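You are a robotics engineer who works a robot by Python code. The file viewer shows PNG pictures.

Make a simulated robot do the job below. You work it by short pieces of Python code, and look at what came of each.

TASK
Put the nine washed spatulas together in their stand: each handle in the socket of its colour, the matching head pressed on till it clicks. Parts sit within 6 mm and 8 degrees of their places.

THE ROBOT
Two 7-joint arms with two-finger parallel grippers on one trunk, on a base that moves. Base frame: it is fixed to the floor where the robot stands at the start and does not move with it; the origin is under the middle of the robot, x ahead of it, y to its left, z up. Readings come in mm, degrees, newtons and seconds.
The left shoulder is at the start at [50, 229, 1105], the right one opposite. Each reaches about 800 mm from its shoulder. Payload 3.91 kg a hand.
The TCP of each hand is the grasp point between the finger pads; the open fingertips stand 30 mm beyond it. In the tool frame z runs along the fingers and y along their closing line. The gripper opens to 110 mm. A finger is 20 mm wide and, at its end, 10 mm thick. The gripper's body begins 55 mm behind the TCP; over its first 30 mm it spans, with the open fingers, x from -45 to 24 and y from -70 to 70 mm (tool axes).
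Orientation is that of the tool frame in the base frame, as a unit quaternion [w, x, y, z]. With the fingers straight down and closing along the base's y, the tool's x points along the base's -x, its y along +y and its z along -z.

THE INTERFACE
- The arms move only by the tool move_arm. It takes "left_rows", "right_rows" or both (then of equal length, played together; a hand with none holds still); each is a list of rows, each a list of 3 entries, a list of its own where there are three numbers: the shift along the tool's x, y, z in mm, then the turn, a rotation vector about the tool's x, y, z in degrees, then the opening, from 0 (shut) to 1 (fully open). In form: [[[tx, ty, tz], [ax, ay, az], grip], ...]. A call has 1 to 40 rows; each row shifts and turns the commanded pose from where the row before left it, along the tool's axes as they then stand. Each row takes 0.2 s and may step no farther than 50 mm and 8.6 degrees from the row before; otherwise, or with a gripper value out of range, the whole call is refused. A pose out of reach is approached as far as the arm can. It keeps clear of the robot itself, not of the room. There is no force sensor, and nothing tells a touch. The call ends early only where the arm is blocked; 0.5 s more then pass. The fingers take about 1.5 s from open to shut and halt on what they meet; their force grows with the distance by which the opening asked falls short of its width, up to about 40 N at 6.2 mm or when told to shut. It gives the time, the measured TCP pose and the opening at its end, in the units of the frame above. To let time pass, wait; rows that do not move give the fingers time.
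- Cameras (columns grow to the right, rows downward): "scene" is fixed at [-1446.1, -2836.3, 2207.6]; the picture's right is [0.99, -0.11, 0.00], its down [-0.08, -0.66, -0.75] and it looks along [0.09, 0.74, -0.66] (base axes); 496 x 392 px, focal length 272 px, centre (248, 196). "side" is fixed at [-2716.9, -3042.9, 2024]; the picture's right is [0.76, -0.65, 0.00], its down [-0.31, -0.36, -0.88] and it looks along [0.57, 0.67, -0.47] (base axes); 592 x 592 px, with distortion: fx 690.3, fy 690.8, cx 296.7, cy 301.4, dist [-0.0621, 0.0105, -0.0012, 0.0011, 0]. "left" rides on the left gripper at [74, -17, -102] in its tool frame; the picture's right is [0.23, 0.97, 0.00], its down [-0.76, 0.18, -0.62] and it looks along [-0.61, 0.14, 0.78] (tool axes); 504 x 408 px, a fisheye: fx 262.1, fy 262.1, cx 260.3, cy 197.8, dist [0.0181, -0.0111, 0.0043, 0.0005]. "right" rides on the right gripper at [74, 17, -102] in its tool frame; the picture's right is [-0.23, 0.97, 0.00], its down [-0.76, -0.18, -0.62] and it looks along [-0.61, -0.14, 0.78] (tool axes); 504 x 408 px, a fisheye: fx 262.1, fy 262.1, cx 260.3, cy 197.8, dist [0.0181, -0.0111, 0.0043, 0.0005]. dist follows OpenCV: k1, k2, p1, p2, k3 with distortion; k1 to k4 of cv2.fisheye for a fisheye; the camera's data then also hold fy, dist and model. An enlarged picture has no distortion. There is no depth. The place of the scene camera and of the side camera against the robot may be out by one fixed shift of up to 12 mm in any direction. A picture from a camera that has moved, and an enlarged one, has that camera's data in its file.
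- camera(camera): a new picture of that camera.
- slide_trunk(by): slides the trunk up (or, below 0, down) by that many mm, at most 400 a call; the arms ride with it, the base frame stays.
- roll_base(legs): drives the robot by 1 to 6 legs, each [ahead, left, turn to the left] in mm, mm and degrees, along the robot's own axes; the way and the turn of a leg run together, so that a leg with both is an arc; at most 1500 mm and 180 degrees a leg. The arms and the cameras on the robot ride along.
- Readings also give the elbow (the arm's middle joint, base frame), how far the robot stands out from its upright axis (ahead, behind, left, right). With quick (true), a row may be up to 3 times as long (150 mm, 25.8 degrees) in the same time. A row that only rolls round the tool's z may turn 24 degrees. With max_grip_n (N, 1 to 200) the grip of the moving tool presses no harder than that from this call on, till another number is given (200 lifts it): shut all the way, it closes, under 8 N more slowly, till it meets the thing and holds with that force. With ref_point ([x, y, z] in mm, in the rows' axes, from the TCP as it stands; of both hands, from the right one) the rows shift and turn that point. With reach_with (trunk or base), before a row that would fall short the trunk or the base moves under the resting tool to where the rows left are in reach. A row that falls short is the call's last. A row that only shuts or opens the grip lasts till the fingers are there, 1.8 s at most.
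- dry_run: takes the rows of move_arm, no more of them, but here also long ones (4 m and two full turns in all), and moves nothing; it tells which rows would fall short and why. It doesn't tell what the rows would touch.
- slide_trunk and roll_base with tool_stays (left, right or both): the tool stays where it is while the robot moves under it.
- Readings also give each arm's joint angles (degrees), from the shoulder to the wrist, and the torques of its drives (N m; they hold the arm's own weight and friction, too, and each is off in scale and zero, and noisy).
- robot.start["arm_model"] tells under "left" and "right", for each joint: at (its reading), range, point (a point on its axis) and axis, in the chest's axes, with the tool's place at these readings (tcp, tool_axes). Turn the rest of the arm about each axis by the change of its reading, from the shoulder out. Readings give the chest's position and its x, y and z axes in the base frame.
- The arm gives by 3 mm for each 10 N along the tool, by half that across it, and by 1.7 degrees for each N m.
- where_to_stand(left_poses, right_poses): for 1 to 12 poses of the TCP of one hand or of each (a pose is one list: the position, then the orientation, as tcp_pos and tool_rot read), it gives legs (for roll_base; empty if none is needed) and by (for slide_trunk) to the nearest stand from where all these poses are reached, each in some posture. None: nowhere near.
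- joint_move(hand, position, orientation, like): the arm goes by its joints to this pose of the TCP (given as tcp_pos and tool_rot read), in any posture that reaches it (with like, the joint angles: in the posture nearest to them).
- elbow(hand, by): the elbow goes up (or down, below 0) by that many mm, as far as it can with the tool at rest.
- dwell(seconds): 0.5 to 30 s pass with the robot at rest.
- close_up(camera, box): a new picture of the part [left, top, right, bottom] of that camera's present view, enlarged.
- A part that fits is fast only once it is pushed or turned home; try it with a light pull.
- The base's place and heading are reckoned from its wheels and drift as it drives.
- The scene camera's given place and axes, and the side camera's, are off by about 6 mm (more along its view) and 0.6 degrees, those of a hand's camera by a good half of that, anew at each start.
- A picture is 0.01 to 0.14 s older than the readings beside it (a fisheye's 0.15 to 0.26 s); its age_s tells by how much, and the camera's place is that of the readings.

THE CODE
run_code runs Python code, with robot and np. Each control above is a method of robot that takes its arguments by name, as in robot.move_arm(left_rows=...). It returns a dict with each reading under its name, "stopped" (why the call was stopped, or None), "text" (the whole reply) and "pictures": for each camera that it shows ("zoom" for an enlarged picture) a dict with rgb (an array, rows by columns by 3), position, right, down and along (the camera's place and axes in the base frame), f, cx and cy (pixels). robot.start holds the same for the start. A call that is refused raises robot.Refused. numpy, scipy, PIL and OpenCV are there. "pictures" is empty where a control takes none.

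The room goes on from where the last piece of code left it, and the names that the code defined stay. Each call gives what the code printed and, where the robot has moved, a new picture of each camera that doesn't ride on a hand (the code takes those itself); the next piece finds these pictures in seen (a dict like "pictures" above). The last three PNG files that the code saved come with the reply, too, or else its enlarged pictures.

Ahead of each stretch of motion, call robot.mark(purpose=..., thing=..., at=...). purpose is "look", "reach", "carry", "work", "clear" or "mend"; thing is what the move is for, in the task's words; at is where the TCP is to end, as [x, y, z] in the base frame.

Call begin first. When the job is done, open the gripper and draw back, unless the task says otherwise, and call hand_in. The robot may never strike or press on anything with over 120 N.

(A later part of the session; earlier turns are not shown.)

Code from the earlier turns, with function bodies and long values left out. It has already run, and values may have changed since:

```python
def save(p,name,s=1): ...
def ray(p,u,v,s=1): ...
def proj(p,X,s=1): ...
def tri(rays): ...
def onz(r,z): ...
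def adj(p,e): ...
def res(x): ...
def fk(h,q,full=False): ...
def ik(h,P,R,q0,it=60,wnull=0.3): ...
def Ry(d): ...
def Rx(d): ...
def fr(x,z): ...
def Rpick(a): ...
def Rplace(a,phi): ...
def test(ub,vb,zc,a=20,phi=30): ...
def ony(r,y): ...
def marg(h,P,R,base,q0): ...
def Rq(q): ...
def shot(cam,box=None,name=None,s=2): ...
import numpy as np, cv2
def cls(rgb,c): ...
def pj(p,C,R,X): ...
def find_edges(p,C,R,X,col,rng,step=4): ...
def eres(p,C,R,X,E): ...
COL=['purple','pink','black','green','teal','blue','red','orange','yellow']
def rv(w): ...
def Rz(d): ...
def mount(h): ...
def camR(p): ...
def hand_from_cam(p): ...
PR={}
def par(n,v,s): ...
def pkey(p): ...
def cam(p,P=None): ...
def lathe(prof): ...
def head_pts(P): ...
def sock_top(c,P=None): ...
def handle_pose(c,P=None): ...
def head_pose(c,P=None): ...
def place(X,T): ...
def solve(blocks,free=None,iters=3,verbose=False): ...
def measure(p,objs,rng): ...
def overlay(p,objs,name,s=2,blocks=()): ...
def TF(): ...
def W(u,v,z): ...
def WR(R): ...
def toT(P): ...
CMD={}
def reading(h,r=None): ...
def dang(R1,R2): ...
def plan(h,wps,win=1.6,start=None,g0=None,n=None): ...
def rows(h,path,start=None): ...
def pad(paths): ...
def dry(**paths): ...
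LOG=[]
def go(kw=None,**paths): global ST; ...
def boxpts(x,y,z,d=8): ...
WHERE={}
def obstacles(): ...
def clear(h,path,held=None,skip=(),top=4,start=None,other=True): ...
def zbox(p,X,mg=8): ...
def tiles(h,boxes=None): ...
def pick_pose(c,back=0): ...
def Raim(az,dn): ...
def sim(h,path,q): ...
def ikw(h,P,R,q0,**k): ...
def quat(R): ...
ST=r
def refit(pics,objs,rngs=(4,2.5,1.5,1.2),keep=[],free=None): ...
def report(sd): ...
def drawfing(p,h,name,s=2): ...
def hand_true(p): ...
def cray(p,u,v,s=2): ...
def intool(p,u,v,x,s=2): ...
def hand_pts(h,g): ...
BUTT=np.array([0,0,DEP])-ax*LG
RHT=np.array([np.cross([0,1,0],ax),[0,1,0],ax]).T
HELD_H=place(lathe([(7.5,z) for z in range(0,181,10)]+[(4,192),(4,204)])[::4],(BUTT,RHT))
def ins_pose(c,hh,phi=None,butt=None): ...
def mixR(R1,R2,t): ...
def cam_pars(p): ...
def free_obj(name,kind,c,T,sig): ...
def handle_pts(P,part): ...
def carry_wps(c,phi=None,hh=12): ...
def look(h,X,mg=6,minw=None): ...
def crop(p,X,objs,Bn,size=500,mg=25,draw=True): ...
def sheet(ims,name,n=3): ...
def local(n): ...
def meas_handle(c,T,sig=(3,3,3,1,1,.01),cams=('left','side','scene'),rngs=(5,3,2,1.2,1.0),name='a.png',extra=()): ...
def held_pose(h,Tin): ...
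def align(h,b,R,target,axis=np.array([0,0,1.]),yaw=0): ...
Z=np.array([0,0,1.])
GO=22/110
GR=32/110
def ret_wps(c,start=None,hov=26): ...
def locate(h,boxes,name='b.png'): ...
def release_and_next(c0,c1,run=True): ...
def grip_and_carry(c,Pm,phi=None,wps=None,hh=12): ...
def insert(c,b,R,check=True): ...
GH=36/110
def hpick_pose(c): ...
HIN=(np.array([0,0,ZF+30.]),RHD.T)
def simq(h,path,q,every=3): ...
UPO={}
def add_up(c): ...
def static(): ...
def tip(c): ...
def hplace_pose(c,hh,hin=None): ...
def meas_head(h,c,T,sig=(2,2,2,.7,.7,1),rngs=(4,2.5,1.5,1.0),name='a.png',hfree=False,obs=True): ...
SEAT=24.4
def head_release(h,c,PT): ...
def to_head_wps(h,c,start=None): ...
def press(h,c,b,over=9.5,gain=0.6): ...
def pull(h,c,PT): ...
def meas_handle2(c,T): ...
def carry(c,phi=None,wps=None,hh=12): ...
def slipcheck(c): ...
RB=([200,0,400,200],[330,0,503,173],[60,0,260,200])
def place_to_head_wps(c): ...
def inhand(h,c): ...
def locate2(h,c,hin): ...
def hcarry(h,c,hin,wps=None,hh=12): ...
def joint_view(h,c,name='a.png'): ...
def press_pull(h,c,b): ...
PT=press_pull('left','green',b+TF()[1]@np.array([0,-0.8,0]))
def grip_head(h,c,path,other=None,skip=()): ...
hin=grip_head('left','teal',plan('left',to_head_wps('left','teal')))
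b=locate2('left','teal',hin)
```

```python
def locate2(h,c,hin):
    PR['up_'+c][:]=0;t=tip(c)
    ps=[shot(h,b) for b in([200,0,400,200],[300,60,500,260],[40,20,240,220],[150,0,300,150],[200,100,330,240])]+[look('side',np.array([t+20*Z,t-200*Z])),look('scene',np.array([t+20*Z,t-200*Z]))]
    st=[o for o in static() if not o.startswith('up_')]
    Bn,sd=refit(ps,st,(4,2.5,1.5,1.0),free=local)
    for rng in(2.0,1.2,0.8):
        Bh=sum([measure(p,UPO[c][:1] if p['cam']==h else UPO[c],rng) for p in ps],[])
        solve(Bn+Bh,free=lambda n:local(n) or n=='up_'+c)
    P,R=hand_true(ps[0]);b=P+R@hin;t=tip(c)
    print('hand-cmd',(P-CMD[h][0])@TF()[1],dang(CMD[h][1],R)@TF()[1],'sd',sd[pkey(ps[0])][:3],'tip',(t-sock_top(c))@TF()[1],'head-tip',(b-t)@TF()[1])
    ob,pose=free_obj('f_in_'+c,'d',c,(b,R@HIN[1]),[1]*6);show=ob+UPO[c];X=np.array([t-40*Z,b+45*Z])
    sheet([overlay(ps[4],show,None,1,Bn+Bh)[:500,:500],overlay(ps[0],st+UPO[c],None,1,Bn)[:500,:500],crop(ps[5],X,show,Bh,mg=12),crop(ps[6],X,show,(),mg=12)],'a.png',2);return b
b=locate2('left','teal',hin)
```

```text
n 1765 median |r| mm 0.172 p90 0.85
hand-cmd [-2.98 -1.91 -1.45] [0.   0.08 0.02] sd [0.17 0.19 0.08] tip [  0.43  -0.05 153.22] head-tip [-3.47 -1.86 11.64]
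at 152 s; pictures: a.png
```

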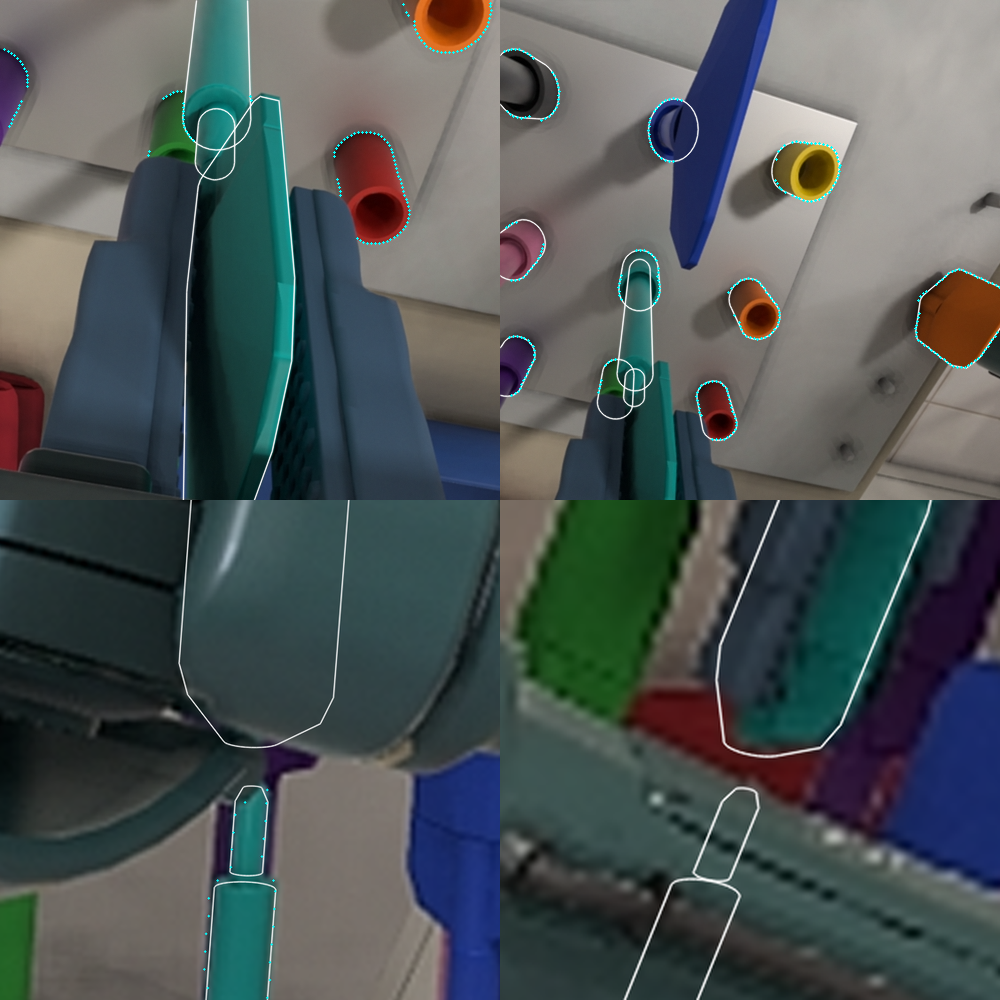

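```python
e=b-tip('teal');P,R=CMD['left'];P1=P-e*[0.85,0.85,1]+3*Z
robot.mark(purpose='carry',thing='teal head',at=(P1-27*Z).round().tolist())
r=go(left=[(P+(P1-P)*[0.7,0.7,0.5],R,0),(P1,R,0)])
b=locate2('left','teal',hin)
```

```text
left t=153.1 rows=2 at [   3.1    0.9 1086.6] read-cmd [ 0.3 -2.1 -0.5] [-0.16  0.01 -0.25] cam-cmd [-0.3 -0.3 -0.8] [-0.02  0.01 -0.08] w 14.3
   q [ 94.  33. -87.  92. -86.  95. -31.] elbow [-169.  248. 1247.] chest [-486. -135. 1229.]
n 1781 median |r| mm 0.172 p90 0.81
hand-cmd [-0.58 -0.77  0.05] [ 0.12 -0.08  0.01] sd [0.16 0.18 0.07] tip [ -0.    -0.4  154.71] head-tip [2.43 1.3  3.02]
at 153 s; pictures: scene, side, a.png
```

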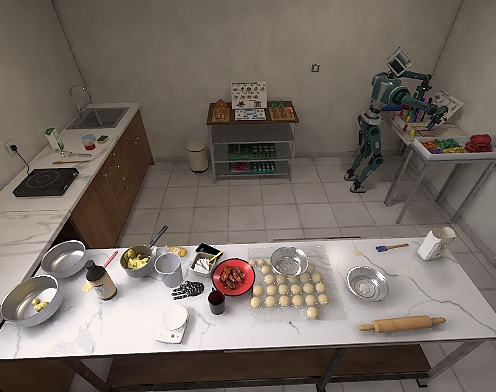

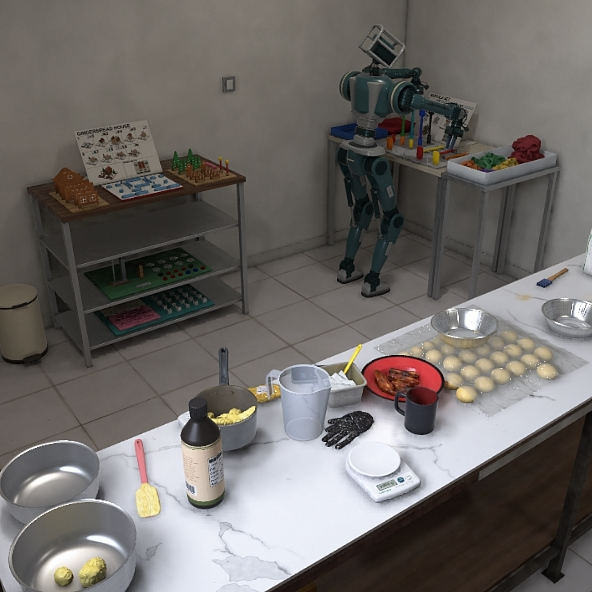

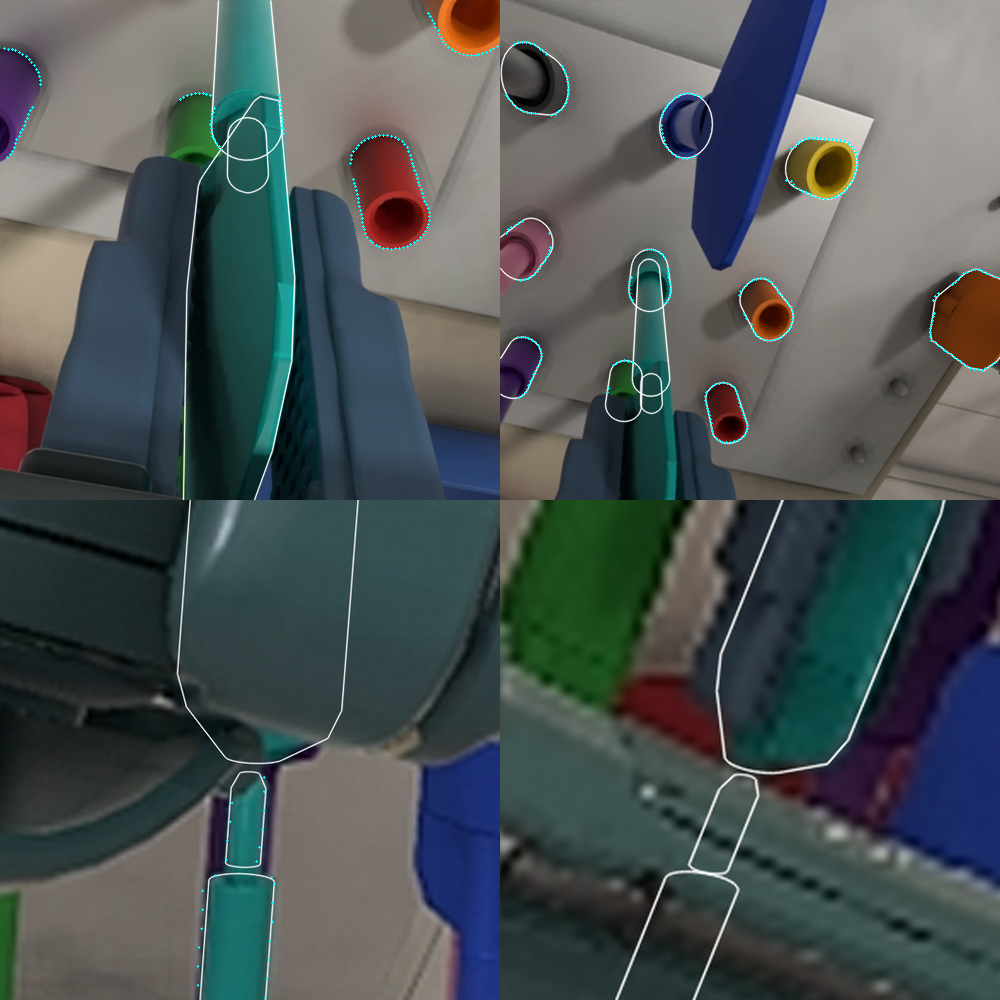

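```python
def settle():
    global ST
    ST=robot.dwell(seconds=0.5)
settle();print((reading('left')[0]-CMD['left'][0])@TF()[1])
b=locate2('left','teal',hin)
```

```text
[ 0.16 -2.41 -0.54]
n 1796 median |r| mm 0.173 p90 0.83
hand-cmd [-0.83 -0.86 -1.49] [ 0.11 -0.08  0.05] sd [0.16 0.18 0.07] tip [ -0.28  -0.52 155.32] head-tip [2.46 1.32 0.86]
at 154 s; pictures: scene, side, a.png
```

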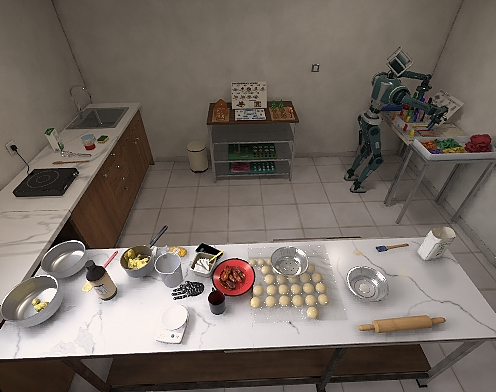

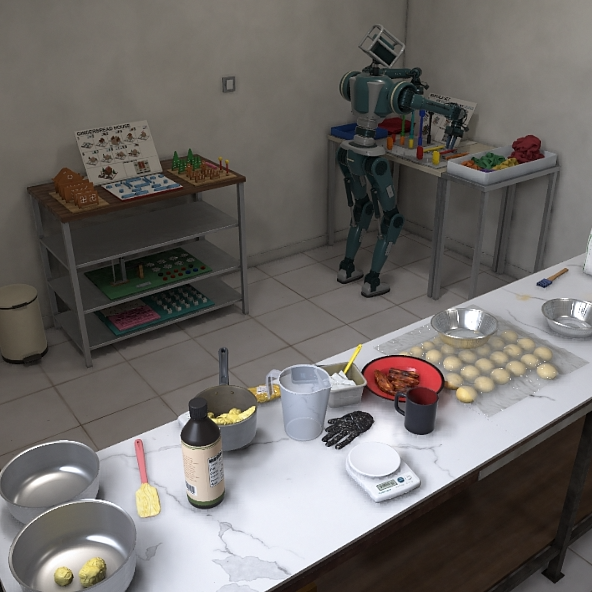

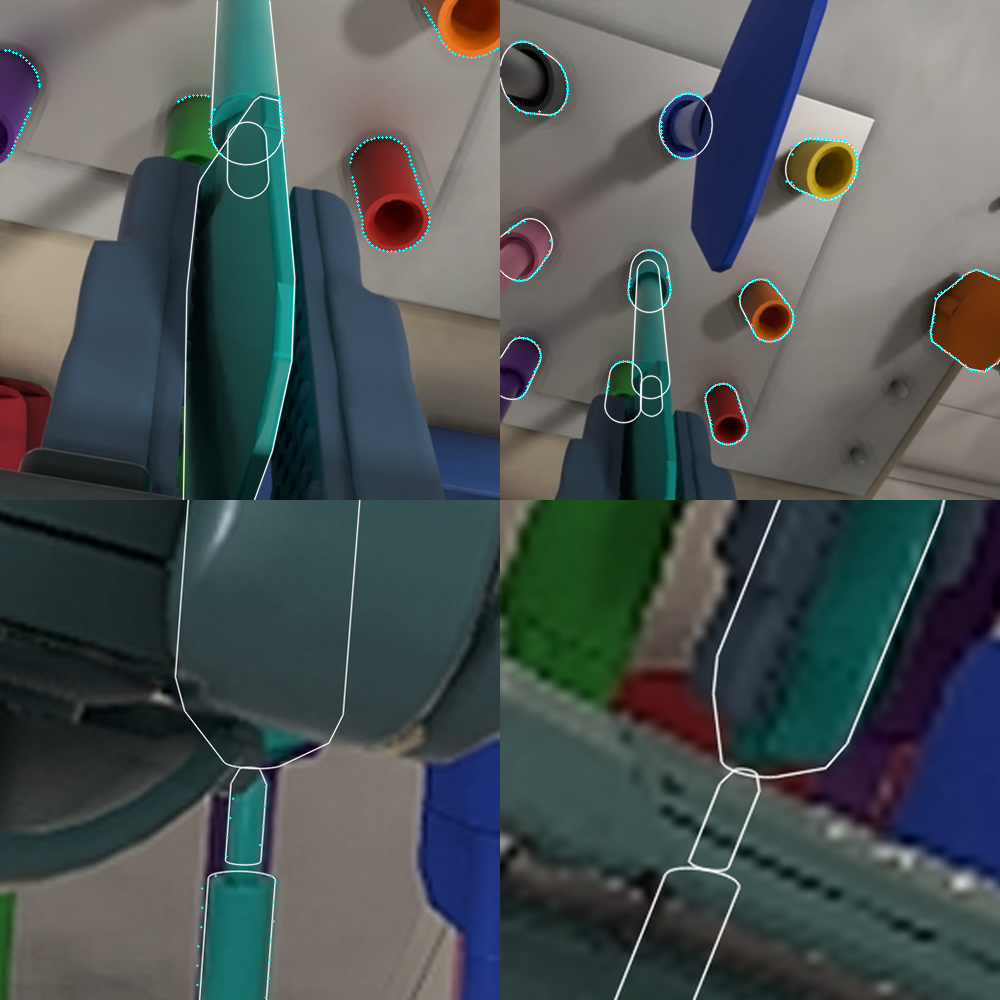

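```python
def press(h,c,b,over=9.5,gain=0.85):
    Pc_,Rc_=CMD[h];e=b-tip(c);PT=Pc_-e*[gain,gain,1]-0.7*Z
    path=plan(h,[(PT+3*Z,Rc_,0,7 if e[2]>6 else 2.5),(PT-6*Z,Rc_,0,7),(PT-18*Z,Rc_,0,10),(PT-(SEAT+over)*Z,Rc_,0,6)],win=1.0)
    robot.mark(purpose='work',thing=c+' head',at=(PT-SEAT*Z).round().tolist())
    r=go(**{h:path});dz=(reading(h)[0][2]+LOG[-1][4][0][2])/2-CMD[h][0][2];print('give %.1f'%dz,'hand z %.1f'%(CMD[h][0][2]+dz),r[h+'_joint torques'])
    return PT,dz
def pull(h,c,PT):
    R=CMD[h][1];robot.mark(purpose='work',thing=c+' head',at=(PT-(SEAT-5)*Z).round().tolist())
    r=go(**{h:[(PT-(SEAT+1)*Z,R,0),(PT-(SEAT-5.5)*Z,R,0),(PT-(SEAT-5.5)*Z,R,0)]});print(r[h+'_joint torques'])
PR['up_teal'][2]=0
bb=b.copy();bb[2]=tip('teal')[2]+2.3;bb-=TF()[1]@np.array([0,0.4,0])
PT=press_pull('left','teal',bb)
```

```text
left t=155.2 rows=7 at [   1.1    0.1 1049.7] read-cmd [-0.2 -3.1  9. ] [-0.27 -0.56 -0.17] cam-cmd [-0.2 -1.7  6.8] [-0.28 -0.45 -0.06] w 14.3
   q [ 92.  34. -90.  94. -88.  91. -30.] elbow [-170.  248. 1239.] chest [-488. -135. 1229.]
give 7.9 hand z 1057.6 [6.31, 0.28, 1.5, -0.18, -0.08, -0.2, 0.05]
left t=156.1 rows=3 at [   1.1    0.1 1064.7] read-cmd [-0.7 -1.1  1.7] [-0.08  0.08 -0.17] cam-cmd [-2.6  0.  -1. ] [-0.1  -0.01  0.04] w 14.3
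   q [ 93.  34. -89.  94. -88.  92. -30.] elbow [-167.  251. 1239.] chest [-486. -135. 1230.]
[13.58, 0.24, 6.21, -0.54, 0.06, 0.07, 0.01]
at 156 s; pictures: scene, side, a.png
```

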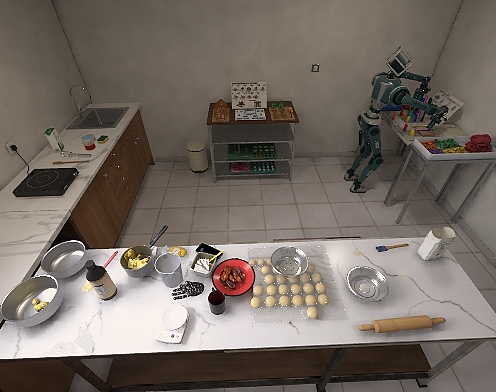

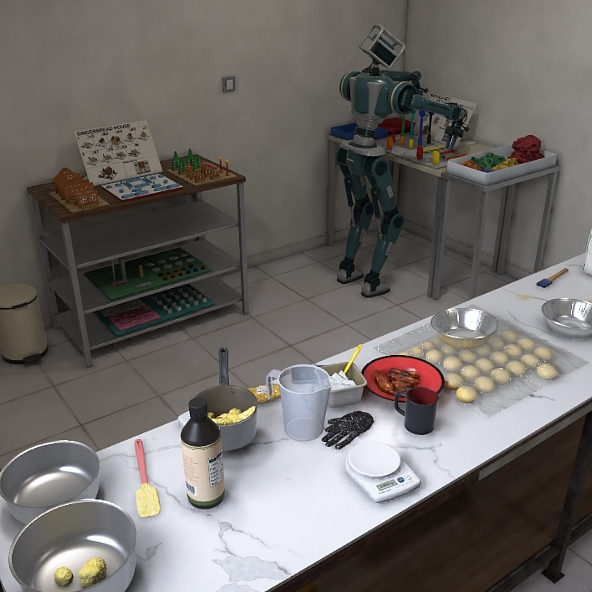

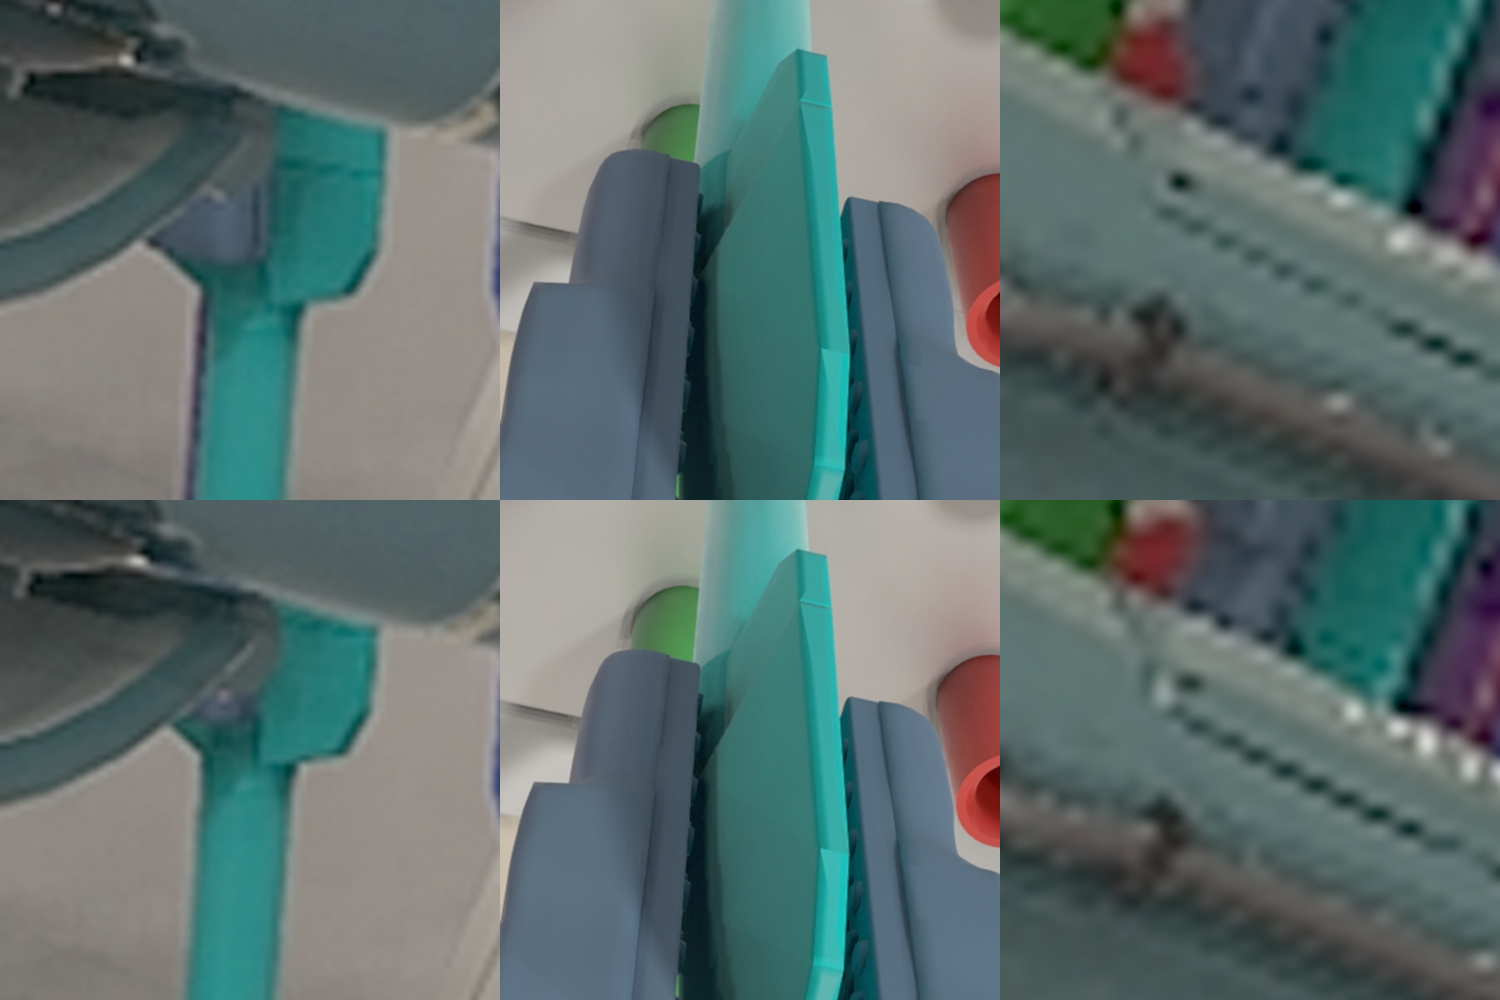

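```python
go(left=head_release('left','teal',PT))
Pm,Rm,Bn=locate('right',RB)
P,R=CMD['left'];a=toT(P);PARK_L=(W(-170,280,1085),R)
pl_=plan('left',[(P+98*Z,R,GH,34),(W(-50,55,a[2]+96),R,GH),(PARK_L[0],R,GH)])
m=clear('left',pl_);assert m>4.5
c='red';Pk,Rk=pick_pose(c);Pk2=Pk-(Pm-CMD['right'][0])*0.8
dn=plan('right',[(Pk2+17*Z,Rk,GO,12),(Pk2,Rk,GO,14)],win=1.0)
pr_=[(CMD['right'][0],CMD['right'][1],GO)]*(len(pl_)-len(dn))+dn+[(Pk2,Rk,0)]
t=dry(left=pl_,right=pr_)['text'];assert 'short' not in t
robot.mark(purpose='reach',thing='red handle',at=Pk.round().tolist())
r=go(left=pl_,right=pr_);assert 12<r['right_gripper_width']<15.5
WHERE['h_red']='hand'
def carry_wps3(c,phi=None,hh=12):
    Pk,Rk=pick_pose(c);Pi,Ri=ins_pose(c,hh,phi);a=toT(Pk);b=toT(Pi)
    mid=W(-75,min(a[1]*0.6+b[1]*0.4,-185),1040)
    return [(Pk+[0,0,35],Rk,0,24),(mid,mixR(Rk,Ri,0.62),0),(Pi+[0,0,22]+TF()[1]@[-18,-28,0],Ri,0),(Pi,Ri,0,18)]
car=plan('right',carry_wps3('red'));clear('right',car,HELD_H,top=12);q=simq('right',car+[ins_pose('red',-53)+(0,)],ST['right_joint angles'],2)
dry(right=car+[ins_pose('red',-20)+(0,),ins_pose('red',-54)+(0,)])
```

```text
left t=156.8 rows=2 at [   1.1    0.1 1058.7] read-cmd [ 0.7 -0.9 -0.1] [-0.08 -0.08 -0.17] cam-cmd [ 0.1 -0.1 -0.5] [-0.07 -0.03 -0.09] w 30.3
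   q [ 92.  34. -89.  93. -88.  92. -30.] elbow [-167.  248. 1241.] chest [-486. -135. 1230.]
n 721 median |r| mm 0.147 p90 0.34
hand-cmd [-0.83 -0.71 -1.88] [-0.39  0.22  0.05] sd [0.06 0.08 0.05 0.04 0.02 0.02]
left clearance: fing-h_teal 6@1, fing-d_teal 6@1, body-d_pink 18@1, body-d_teal 18@1 of 13
every row is in reach
left t=160.5 rows=14 at [-170.  280. 1085.] read-cmd [ 2.3 -0.6  0.4] [-0.08  0.08 -0.17] cam-cmd [ 1.8 -0.9 -0.4] [-0.12 -0.01 -0.12] w 35.4
   q [ 93.  94. -83. 123. -85.  98. -61.] elbow [-436.  406. 1227.] chest [-486. -135. 1227.]
right t=160.5 rows=14 at [  22.9 -314.   868.2] read-cmd [-2.1 -0.1 -0.5] [-0.17  0.18  0.11] cam-cmd [-0.1 -0.3 -2.6] [-0.41  0.31  0.02] w 13.6
   q [  70.   22.  -88.   56.   88.  -92. -146.] elbow [-161. -466. 1126.] chest [-486. -135. 1227.]
right clearance: fing-tray 9@1, held-sock_red 12@18, held-tray 13@1, held-d_blue 29@11, held-sock_orange 29@14, held-sock_yellow 30@13, held-h_yellow 45@7, fing-d_blue 49@12, held-h_blue 50@12, fing-h_blue 51@12, fing-d_green 54@18, fing-h_green 54@18 of 18
2 [  73.   25.  -88.   62.   90.  -93. -143.] 0 0 22
4 [  76.   33.  -89.   86.   85.  -85. -131.] 0 0 30
6 [  80.   38.  -89.  106.   74.  -78. -118.] 0 0 37
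8 [  83.   38.  -91.  122.   60.  -77. -104.] 0 0 22
10 [ 84.  31. -93. 130.  43. -81. -92.] 0 0 14
12 [ 83.  14. -98. 126.  27. -88. -83.] 0 0 18
14 [  81.   -2. -103.  116.   13.  -92.  -80.] 0 0 21
16 [  77.  -11. -104.  105.    4.  -91.  -82.] 0 0 12
18 [  71.  -12. -102.  100.    0.  -88.  -86.] 0 0 11
19 [  63.  -11. -107.   94.   -8.  -83.  -83.] 0 0 12
every row is in reach
at 161 s; pictures: scene, side, b.png
```

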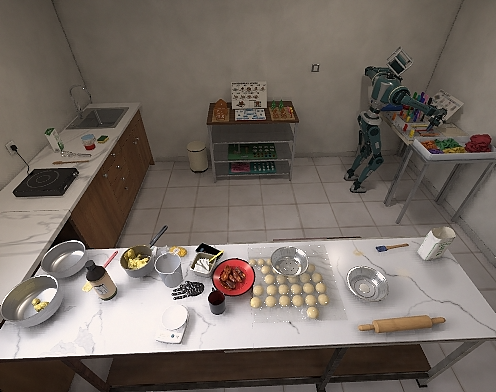

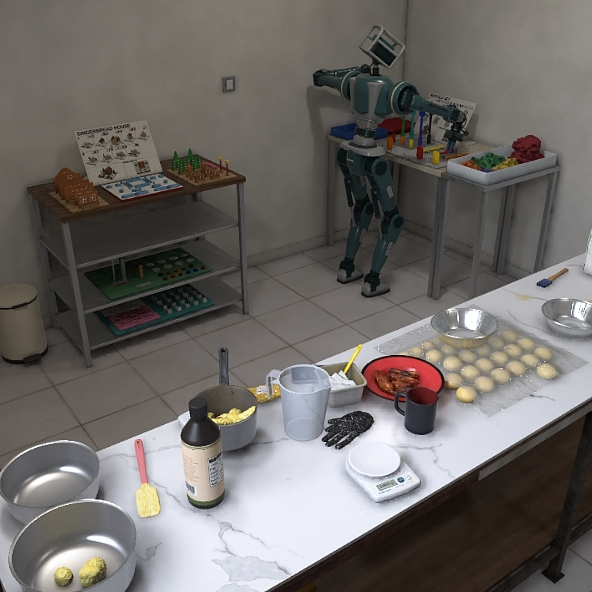

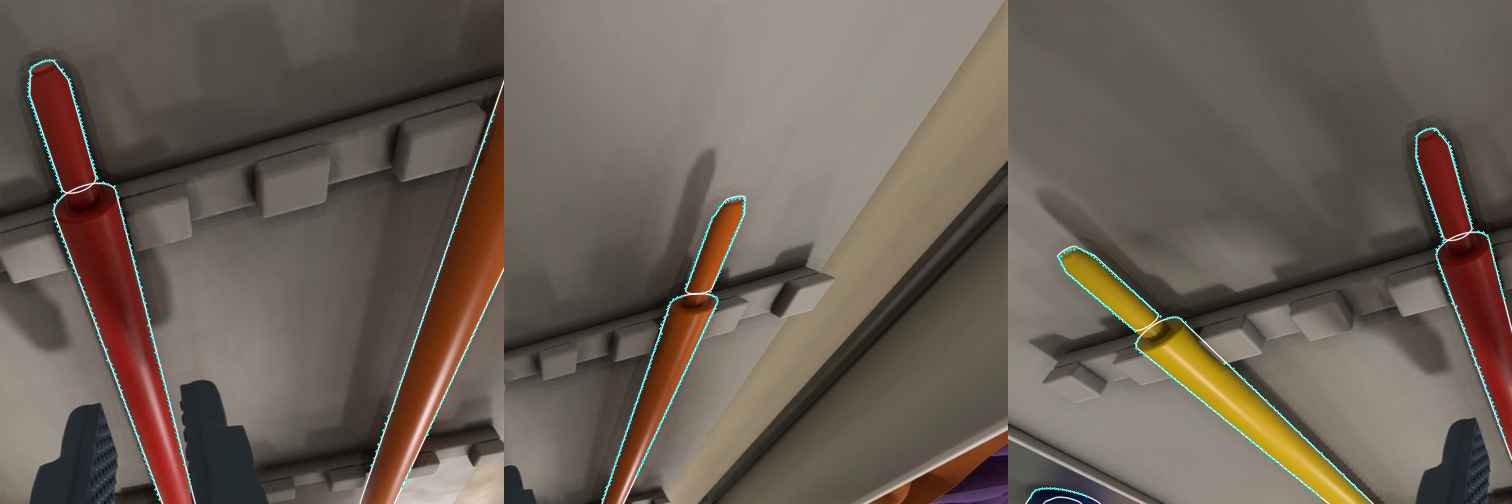

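```python
def carry(c,phi=None,wps=None,hh=12):
    wp=wps or carry_wps3(c,phi,hh);wp[0]=(CMD['right'][0]+35*Z,)+tuple(wp[0][1:])
    car=plan('right',wp);car.append(car[-1]);m=clear('right',car,HELD_H,top=9)
    d=robot.dry_run(right_rows=rows('right',car))['text'];print(d)
    assert m>4 and 'short' not in d
    robot.mark(purpose='carry',thing=c+' handle',at=ins_pose(c,-50,phi)[0].round().tolist())
    r=go(right=car)
    T=held_pose('right',(BUTT,RHT));dv=((LOG[-1][3][0]+LOG[-1][4][0])/2-CMD['right'][0])*0.5
    return meas_handle2(c,(T[0]+dv,T[1]))
b,R=carry('red');e=slipcheck('red');shot('right',[200,0,440,200],'b.png');
```

```text
right clearance: fing-tray 9@1, held-sock_red 12@18, held-tray 13@1, held-d_blue 29@11, held-sock_orange 29@14, held-sock_yellow 30@13, held-h_yellow 45@7, fing-d_blue 49@12, held-h_blue 50@12 of 19
every row is in reach
right t=164.4 rows=19 at [ -98.5   71.7 1031.6] read-cmd [-0.4  0.6  0.4] [ 0.01  0.33 -0.32] cam-cmd [-0.6  0.5 -1.1] [ 0.11  0.54 -0.21] w 13.6
   q [  74.  -12. -104.  100.    3.  -88.  -83.] elbow [-150. -280. 1139.] chest [-486. -135. 1227.]
n 6198 median |r| mm 0.215 p90 0.84
red butt-socket [-0.9   2.25 11.75] tilt u,v [-0.04  0.03] sd [0.64 0.9  0.87 0.23 0.27] edges [7, 10]
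own camera: 80% of edges within 0.7 mm 93
at 164 s; pictures: scene, side, a.png, c.png, b.png
```

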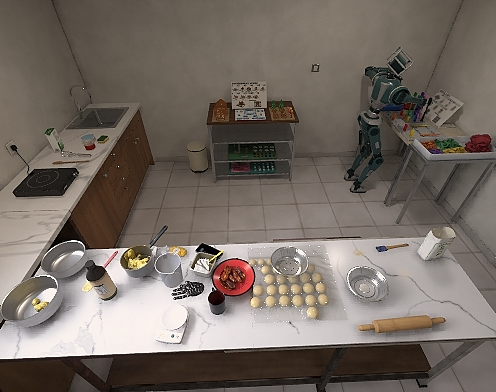

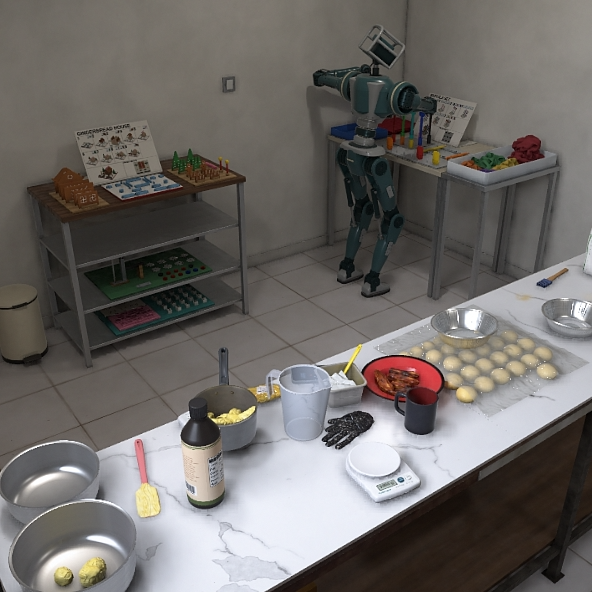

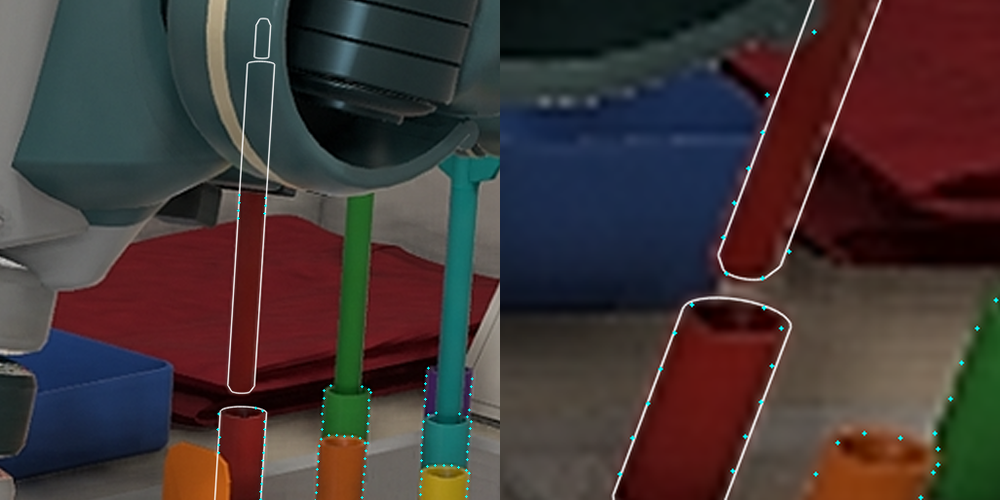

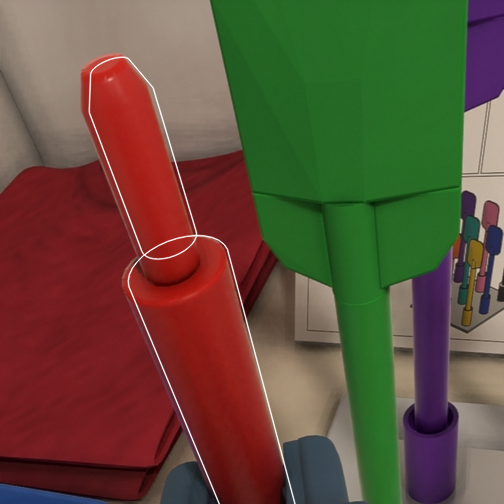

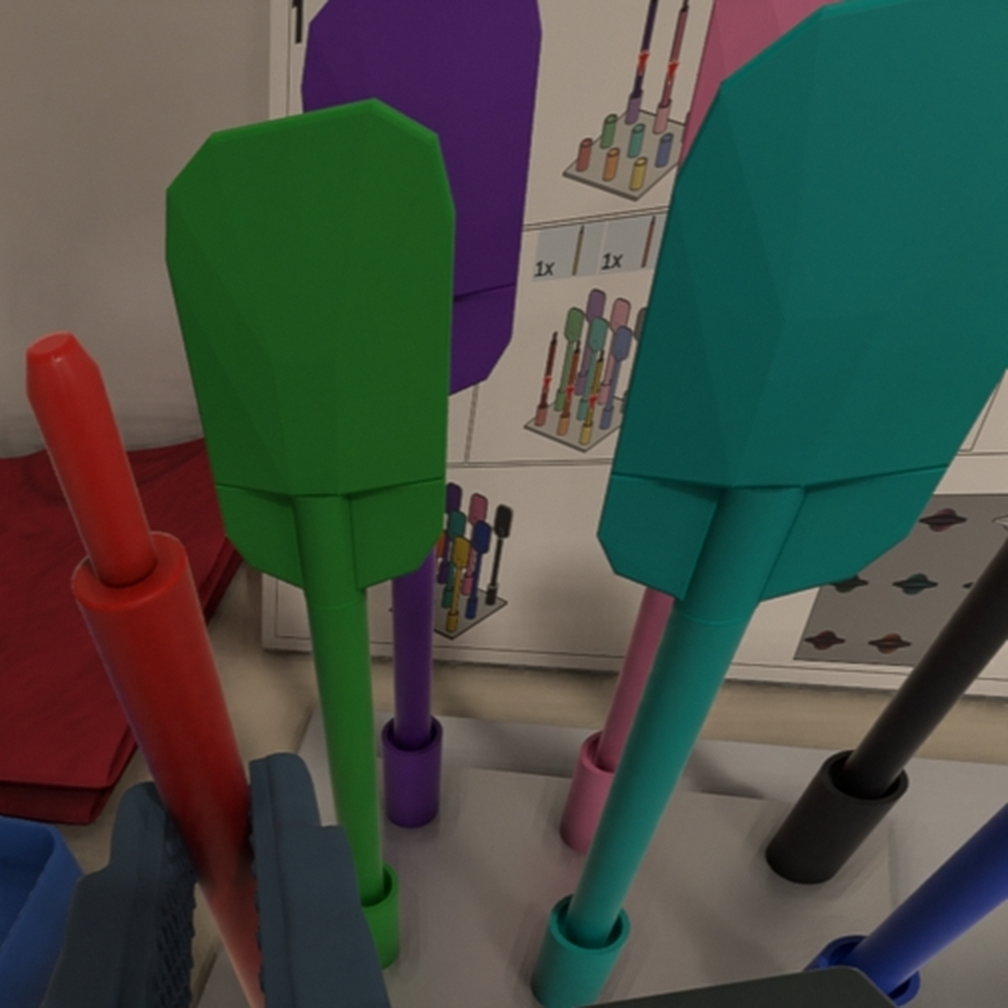

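```python
ps=[shot('right',bx) for bx in([280,110,440,240],[200,0,440,200],[185,10,335,160])]
Bn,sd=refit(ps,['s_'+k for k in COL],(3,1.5,1.0),free=local)
P,Rr=hand_true(ps[0]);print('hand-cmd',(P-CMD['right'][0])@TF()[1],dang(CMD['right'][1],Rr)@TF()[1],sd[pkey(ps[0])],'butt',(P+Rr@BUTT-sock_top('red'))@TF()[1])
b_own=P+Rr@BUTT
X=np.array([sock_top('red')-20*Z,sock_top('red')+45*Z]);p=look('side',X);p2=look('scene',X)
ob,pose=free_obj('f_x','h','red',(b_own,Rr@RHT),[1]*6)
g=lambda i:(255*(i/255.)**0.6).astype('uint8')
sheet([g(crop(p,X,ob+['s_red'],(),mg=5)),g(crop(p,X,[],(),mg=5,draw=False)),g(crop(p2,X,ob+['s_red'],(),mg=5))],'a.png')
```

```text
n 319 median |r| mm 0.076 p90 0.30
hand-cmd [-1.02 -1.12  0.46] [-0.03  0.45 -0.31] [0.22 0.31 0.16 0.05 0.04 0.03] butt [-2.02 -1.29 12.32]
at 164 s; pictures: a.png
```

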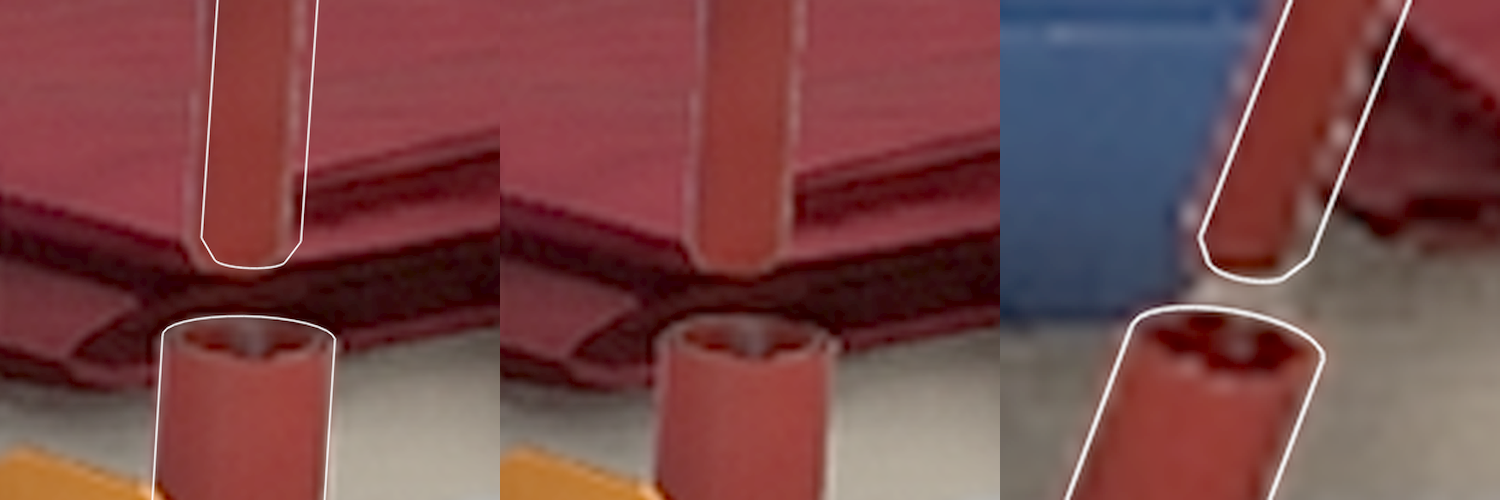

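```python
b=sock_top('red')+TF()[1]@np.array([-2.2,0.9,11.8]);R=rv(TF()[1]@np.array([0,0.3,0]))
insert('red',b,R)
def ret_wps(c,start=None,hov=26):
    P,R=start or CMD['right'];d=R[:,2]*[1,1,0];d/=np.linalg.norm(d);Pk,Rk=pick_pose(c);a=toT(Pk);b=toT(P-45*d)
    mid=W(-85,min(a[1]*0.55+b[1]*0.45,-190),985)
    return [(P-45*d+6*Z,R,GR,32),(W(b[0]+8,b[1]-70,980),mixR(R,Rk,0.12),GR),(mid,mixR(R,Rk,0.45),GO),(Pk+(hov+22)*Z,Rk,GO),(Pk+hov*Z,Rk,GO,18)]
def release_and_next(c0,c1,run=True):
    WHERE['h_'+c0]='stand';P,R=CMD['right']
    path=plan('right',ret_wps(c1),g0=GR);path.append(path[-1])
    m=clear('right',path,top=8,skip=['h_'+c0]);m2=clear('right',path[2:],top=5,start=path[1][:2])
    d=robot.dry_run(right_rows=rows('right',path))['text'];print(d)
    assert run and min(m,m2)>4 and 'short' not in d
    robot.mark(purpose='clear',thing=c0+' handle',at=path[2][0].round().tolist())
    go(right=[(P,R,GR)])
    robot.mark(purpose='reach',thing=c1+' handle',at=pick_pose(c1)[0].round().tolist())
    return go(right=path)
r=release_and_next('red','orange');add_up('red')
P,R,Bn=locate('right',([200,0,400,200],[120,0,320,200],[10,40,200,230]))
shot('side',[372,100,471,199],'a.png');
```

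```text
right t=166.1 rows=7 at [-97.3  71.  966.8] read-cmd [-1.7  0.5  4.7] [ 0.01 -0.02 -0.11] cam-cmd [-0.1 -0.5  4.4] [ 0.03  0.09 -0.21] w 13.6
   q [  68.  -13. -111.   94.   -4.  -84.  -78.] elbow [-163. -278. 1109.] chest [-487. -135. 1229.]
right clearance: fing-h_orange 8@17, fing-tray 31@17, body-d_orange 45@2, fing-h_green 54@1, body-bin 56@17, body-cloth 59@17, fing-sock_red 60@1, fing-sock_yellow 66@6 of 18
right clearance: fing-h_orange 8@15, fing-h_red 20@1, fing-tray 31@15, body-d_orange 46@1, body-bin 56@15 of 16
every row is in reach
right t=166.8 rows=1 at [-97.3  71.  966.8] read-cmd [-0.  -0.4  0.6] [-0.05 -0.03 -0.02] cam-cmd [ 0.8 -0.   1. ] [ 0.03  0.03 -0.2 ] w 31.7
   q [  68.  -13. -111.   94.   -4.  -84.  -78.] elbow [-162. -277. 1109.] chest [-486. -135. 1229.]
right t=170.7 rows=18 at [  22.3 -411.   892.7] read-cmd [-0.1 -0.7 -1.2] [-0.04  0.06  0.2 ] cam-cmd [ 0.2  0.1 -0.8] [ 0.07  0.09 -0.15] w 22.1
   q [  76.   34.  -96.   60.   96.  -90. -155.] elbow [-176. -522. 1160.] chest [-487. -135. 1229.]
n 627 median |r| mm 0.124 p90 0.28
hand-cmd [-0.9  -1.22 -2.  ] [-0.03  0.29 -0.03] sd [0.06 0.09 0.12 0.03 0.02 0.03]
at 171 s; pictures: scene, side, b.png, a.png
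```

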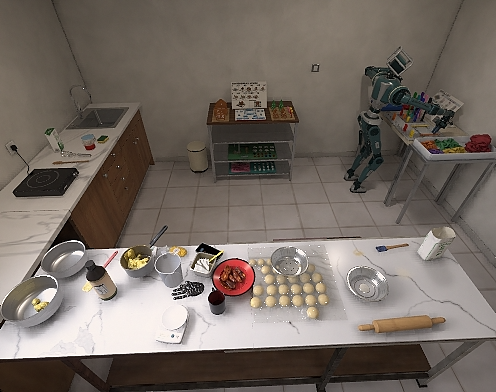

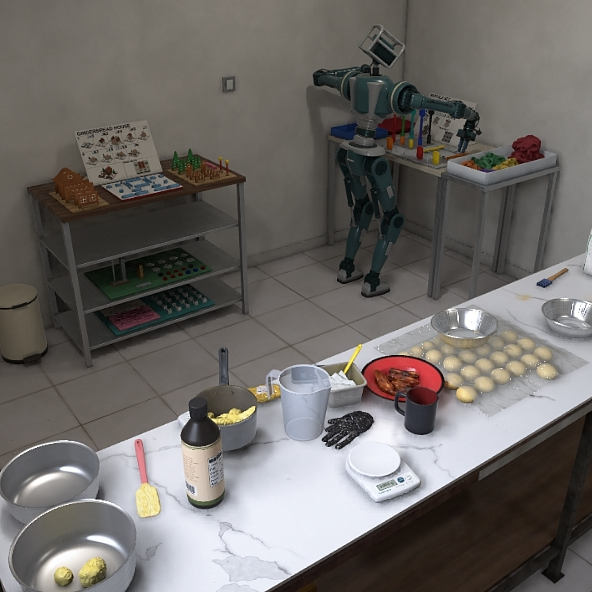

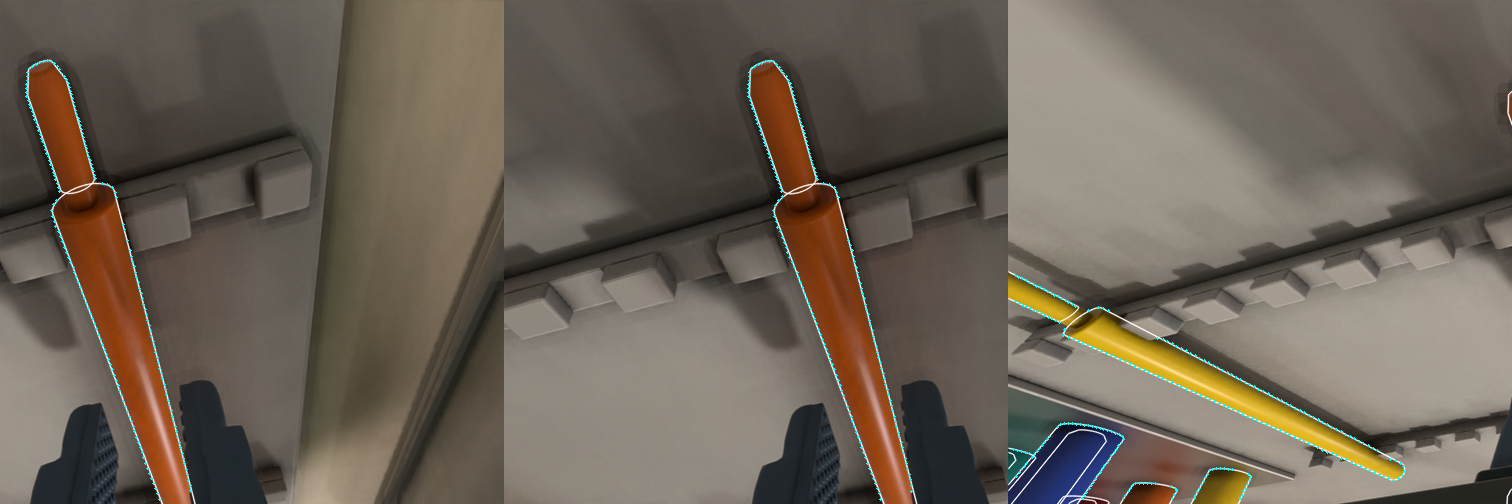

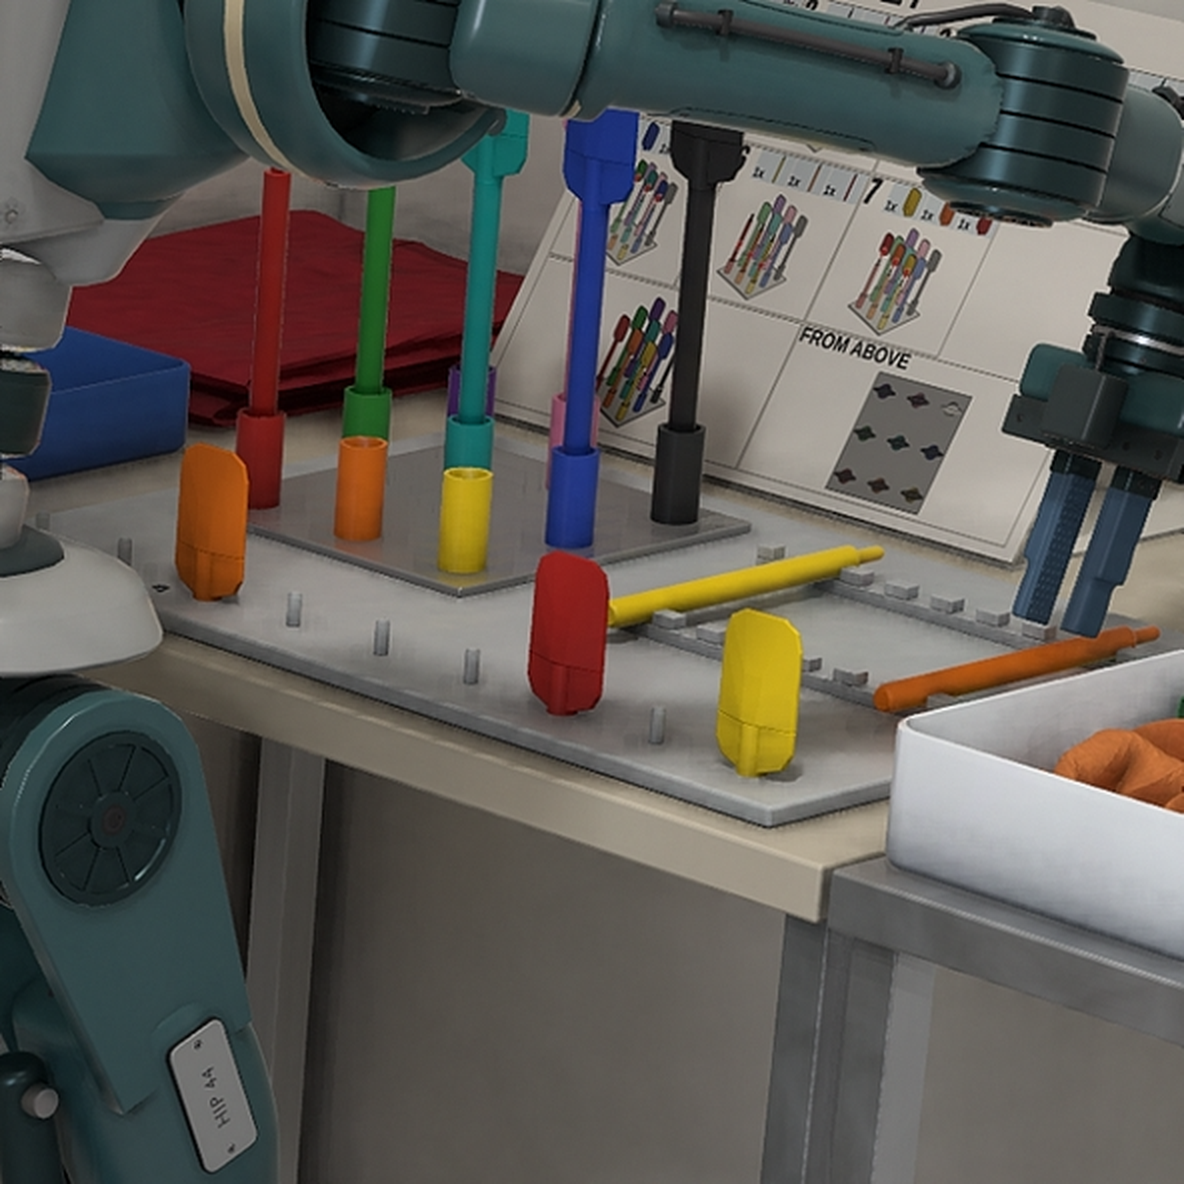

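```python
b,R=grip_and_carry('orange',P);e=slipcheck('orange')
def own_butt(c):
    ps=[shot('right',bx) for bx in([280,110,440,240],[200,0,440,200],[90,130,250,260])]
    Bn,sd=refit(ps,['s_'+k for k in COL],(3,1.5,1.0),free=local)
    P,Rr=hand_true(ps[0]);print('own camera: hand-cmd',(P-CMD['right'][0])@TF()[1],'butt',(P+Rr@BUTT-sock_top(c))@TF()[1]);save(ps[1],'b.png',1)
own_butt('orange')
```

```text
right t=172.2 rows=4 at [  23.  -410.   868.3] read-cmd [-1.1  0.3  0.1] [0.05 0.17 0.07] cam-cmd [-1.2 -0.4  0.4] [-0.01  0.22 -0.17] w 13.6
   q [  74.   32.  -96.   56.   95.  -88. -156.] elbow [-177. -512. 1152.] chest [-487. -135. 1229.]
right clearance: fing-tray 9@1, held-sock_orange 12@18, held-tray 13@1, held-sock_yellow 29@14, body-bin 41@1, fing-h_red 51@18, held-d_blue 53@13, fing-d_teal 54@18, fing-h_teal 54@18 of 19
every row is in reach
right t=176.2 rows=19 at [ -98.5   -8.5 1031.6] read-cmd [ 0.7 -0.9  0.4] [ 0.18  0.04 -0.09] cam-cmd [ 1.4 -0.1  0.5] [ 0.3   0.11 -0.2 ] w 13.6
   q [  73.    2. -105.  116.   -2.  -90.  -83.] elbow [-140. -358. 1136.] chest [-485. -136. 1230.]
n 6248 median |r| mm 0.211 p90 0.86
orange butt-socket [ 0.35  0.64 12.22] tilt u,v [ 0.05 -0.02] sd [0.57 0.63 0.47 0.21 0.19] edges [55, 27]
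own camera: 80% of edges within 0.6 mm 177
n 182 median |r| mm 0.107 p90 0.31
own camera: hand-cmd [ 0.59 -0.3  -0.03] butt [ 0.16  0.24 11.95]
at 176 s; pictures: scene, side, a.png, c.png, b.png
```

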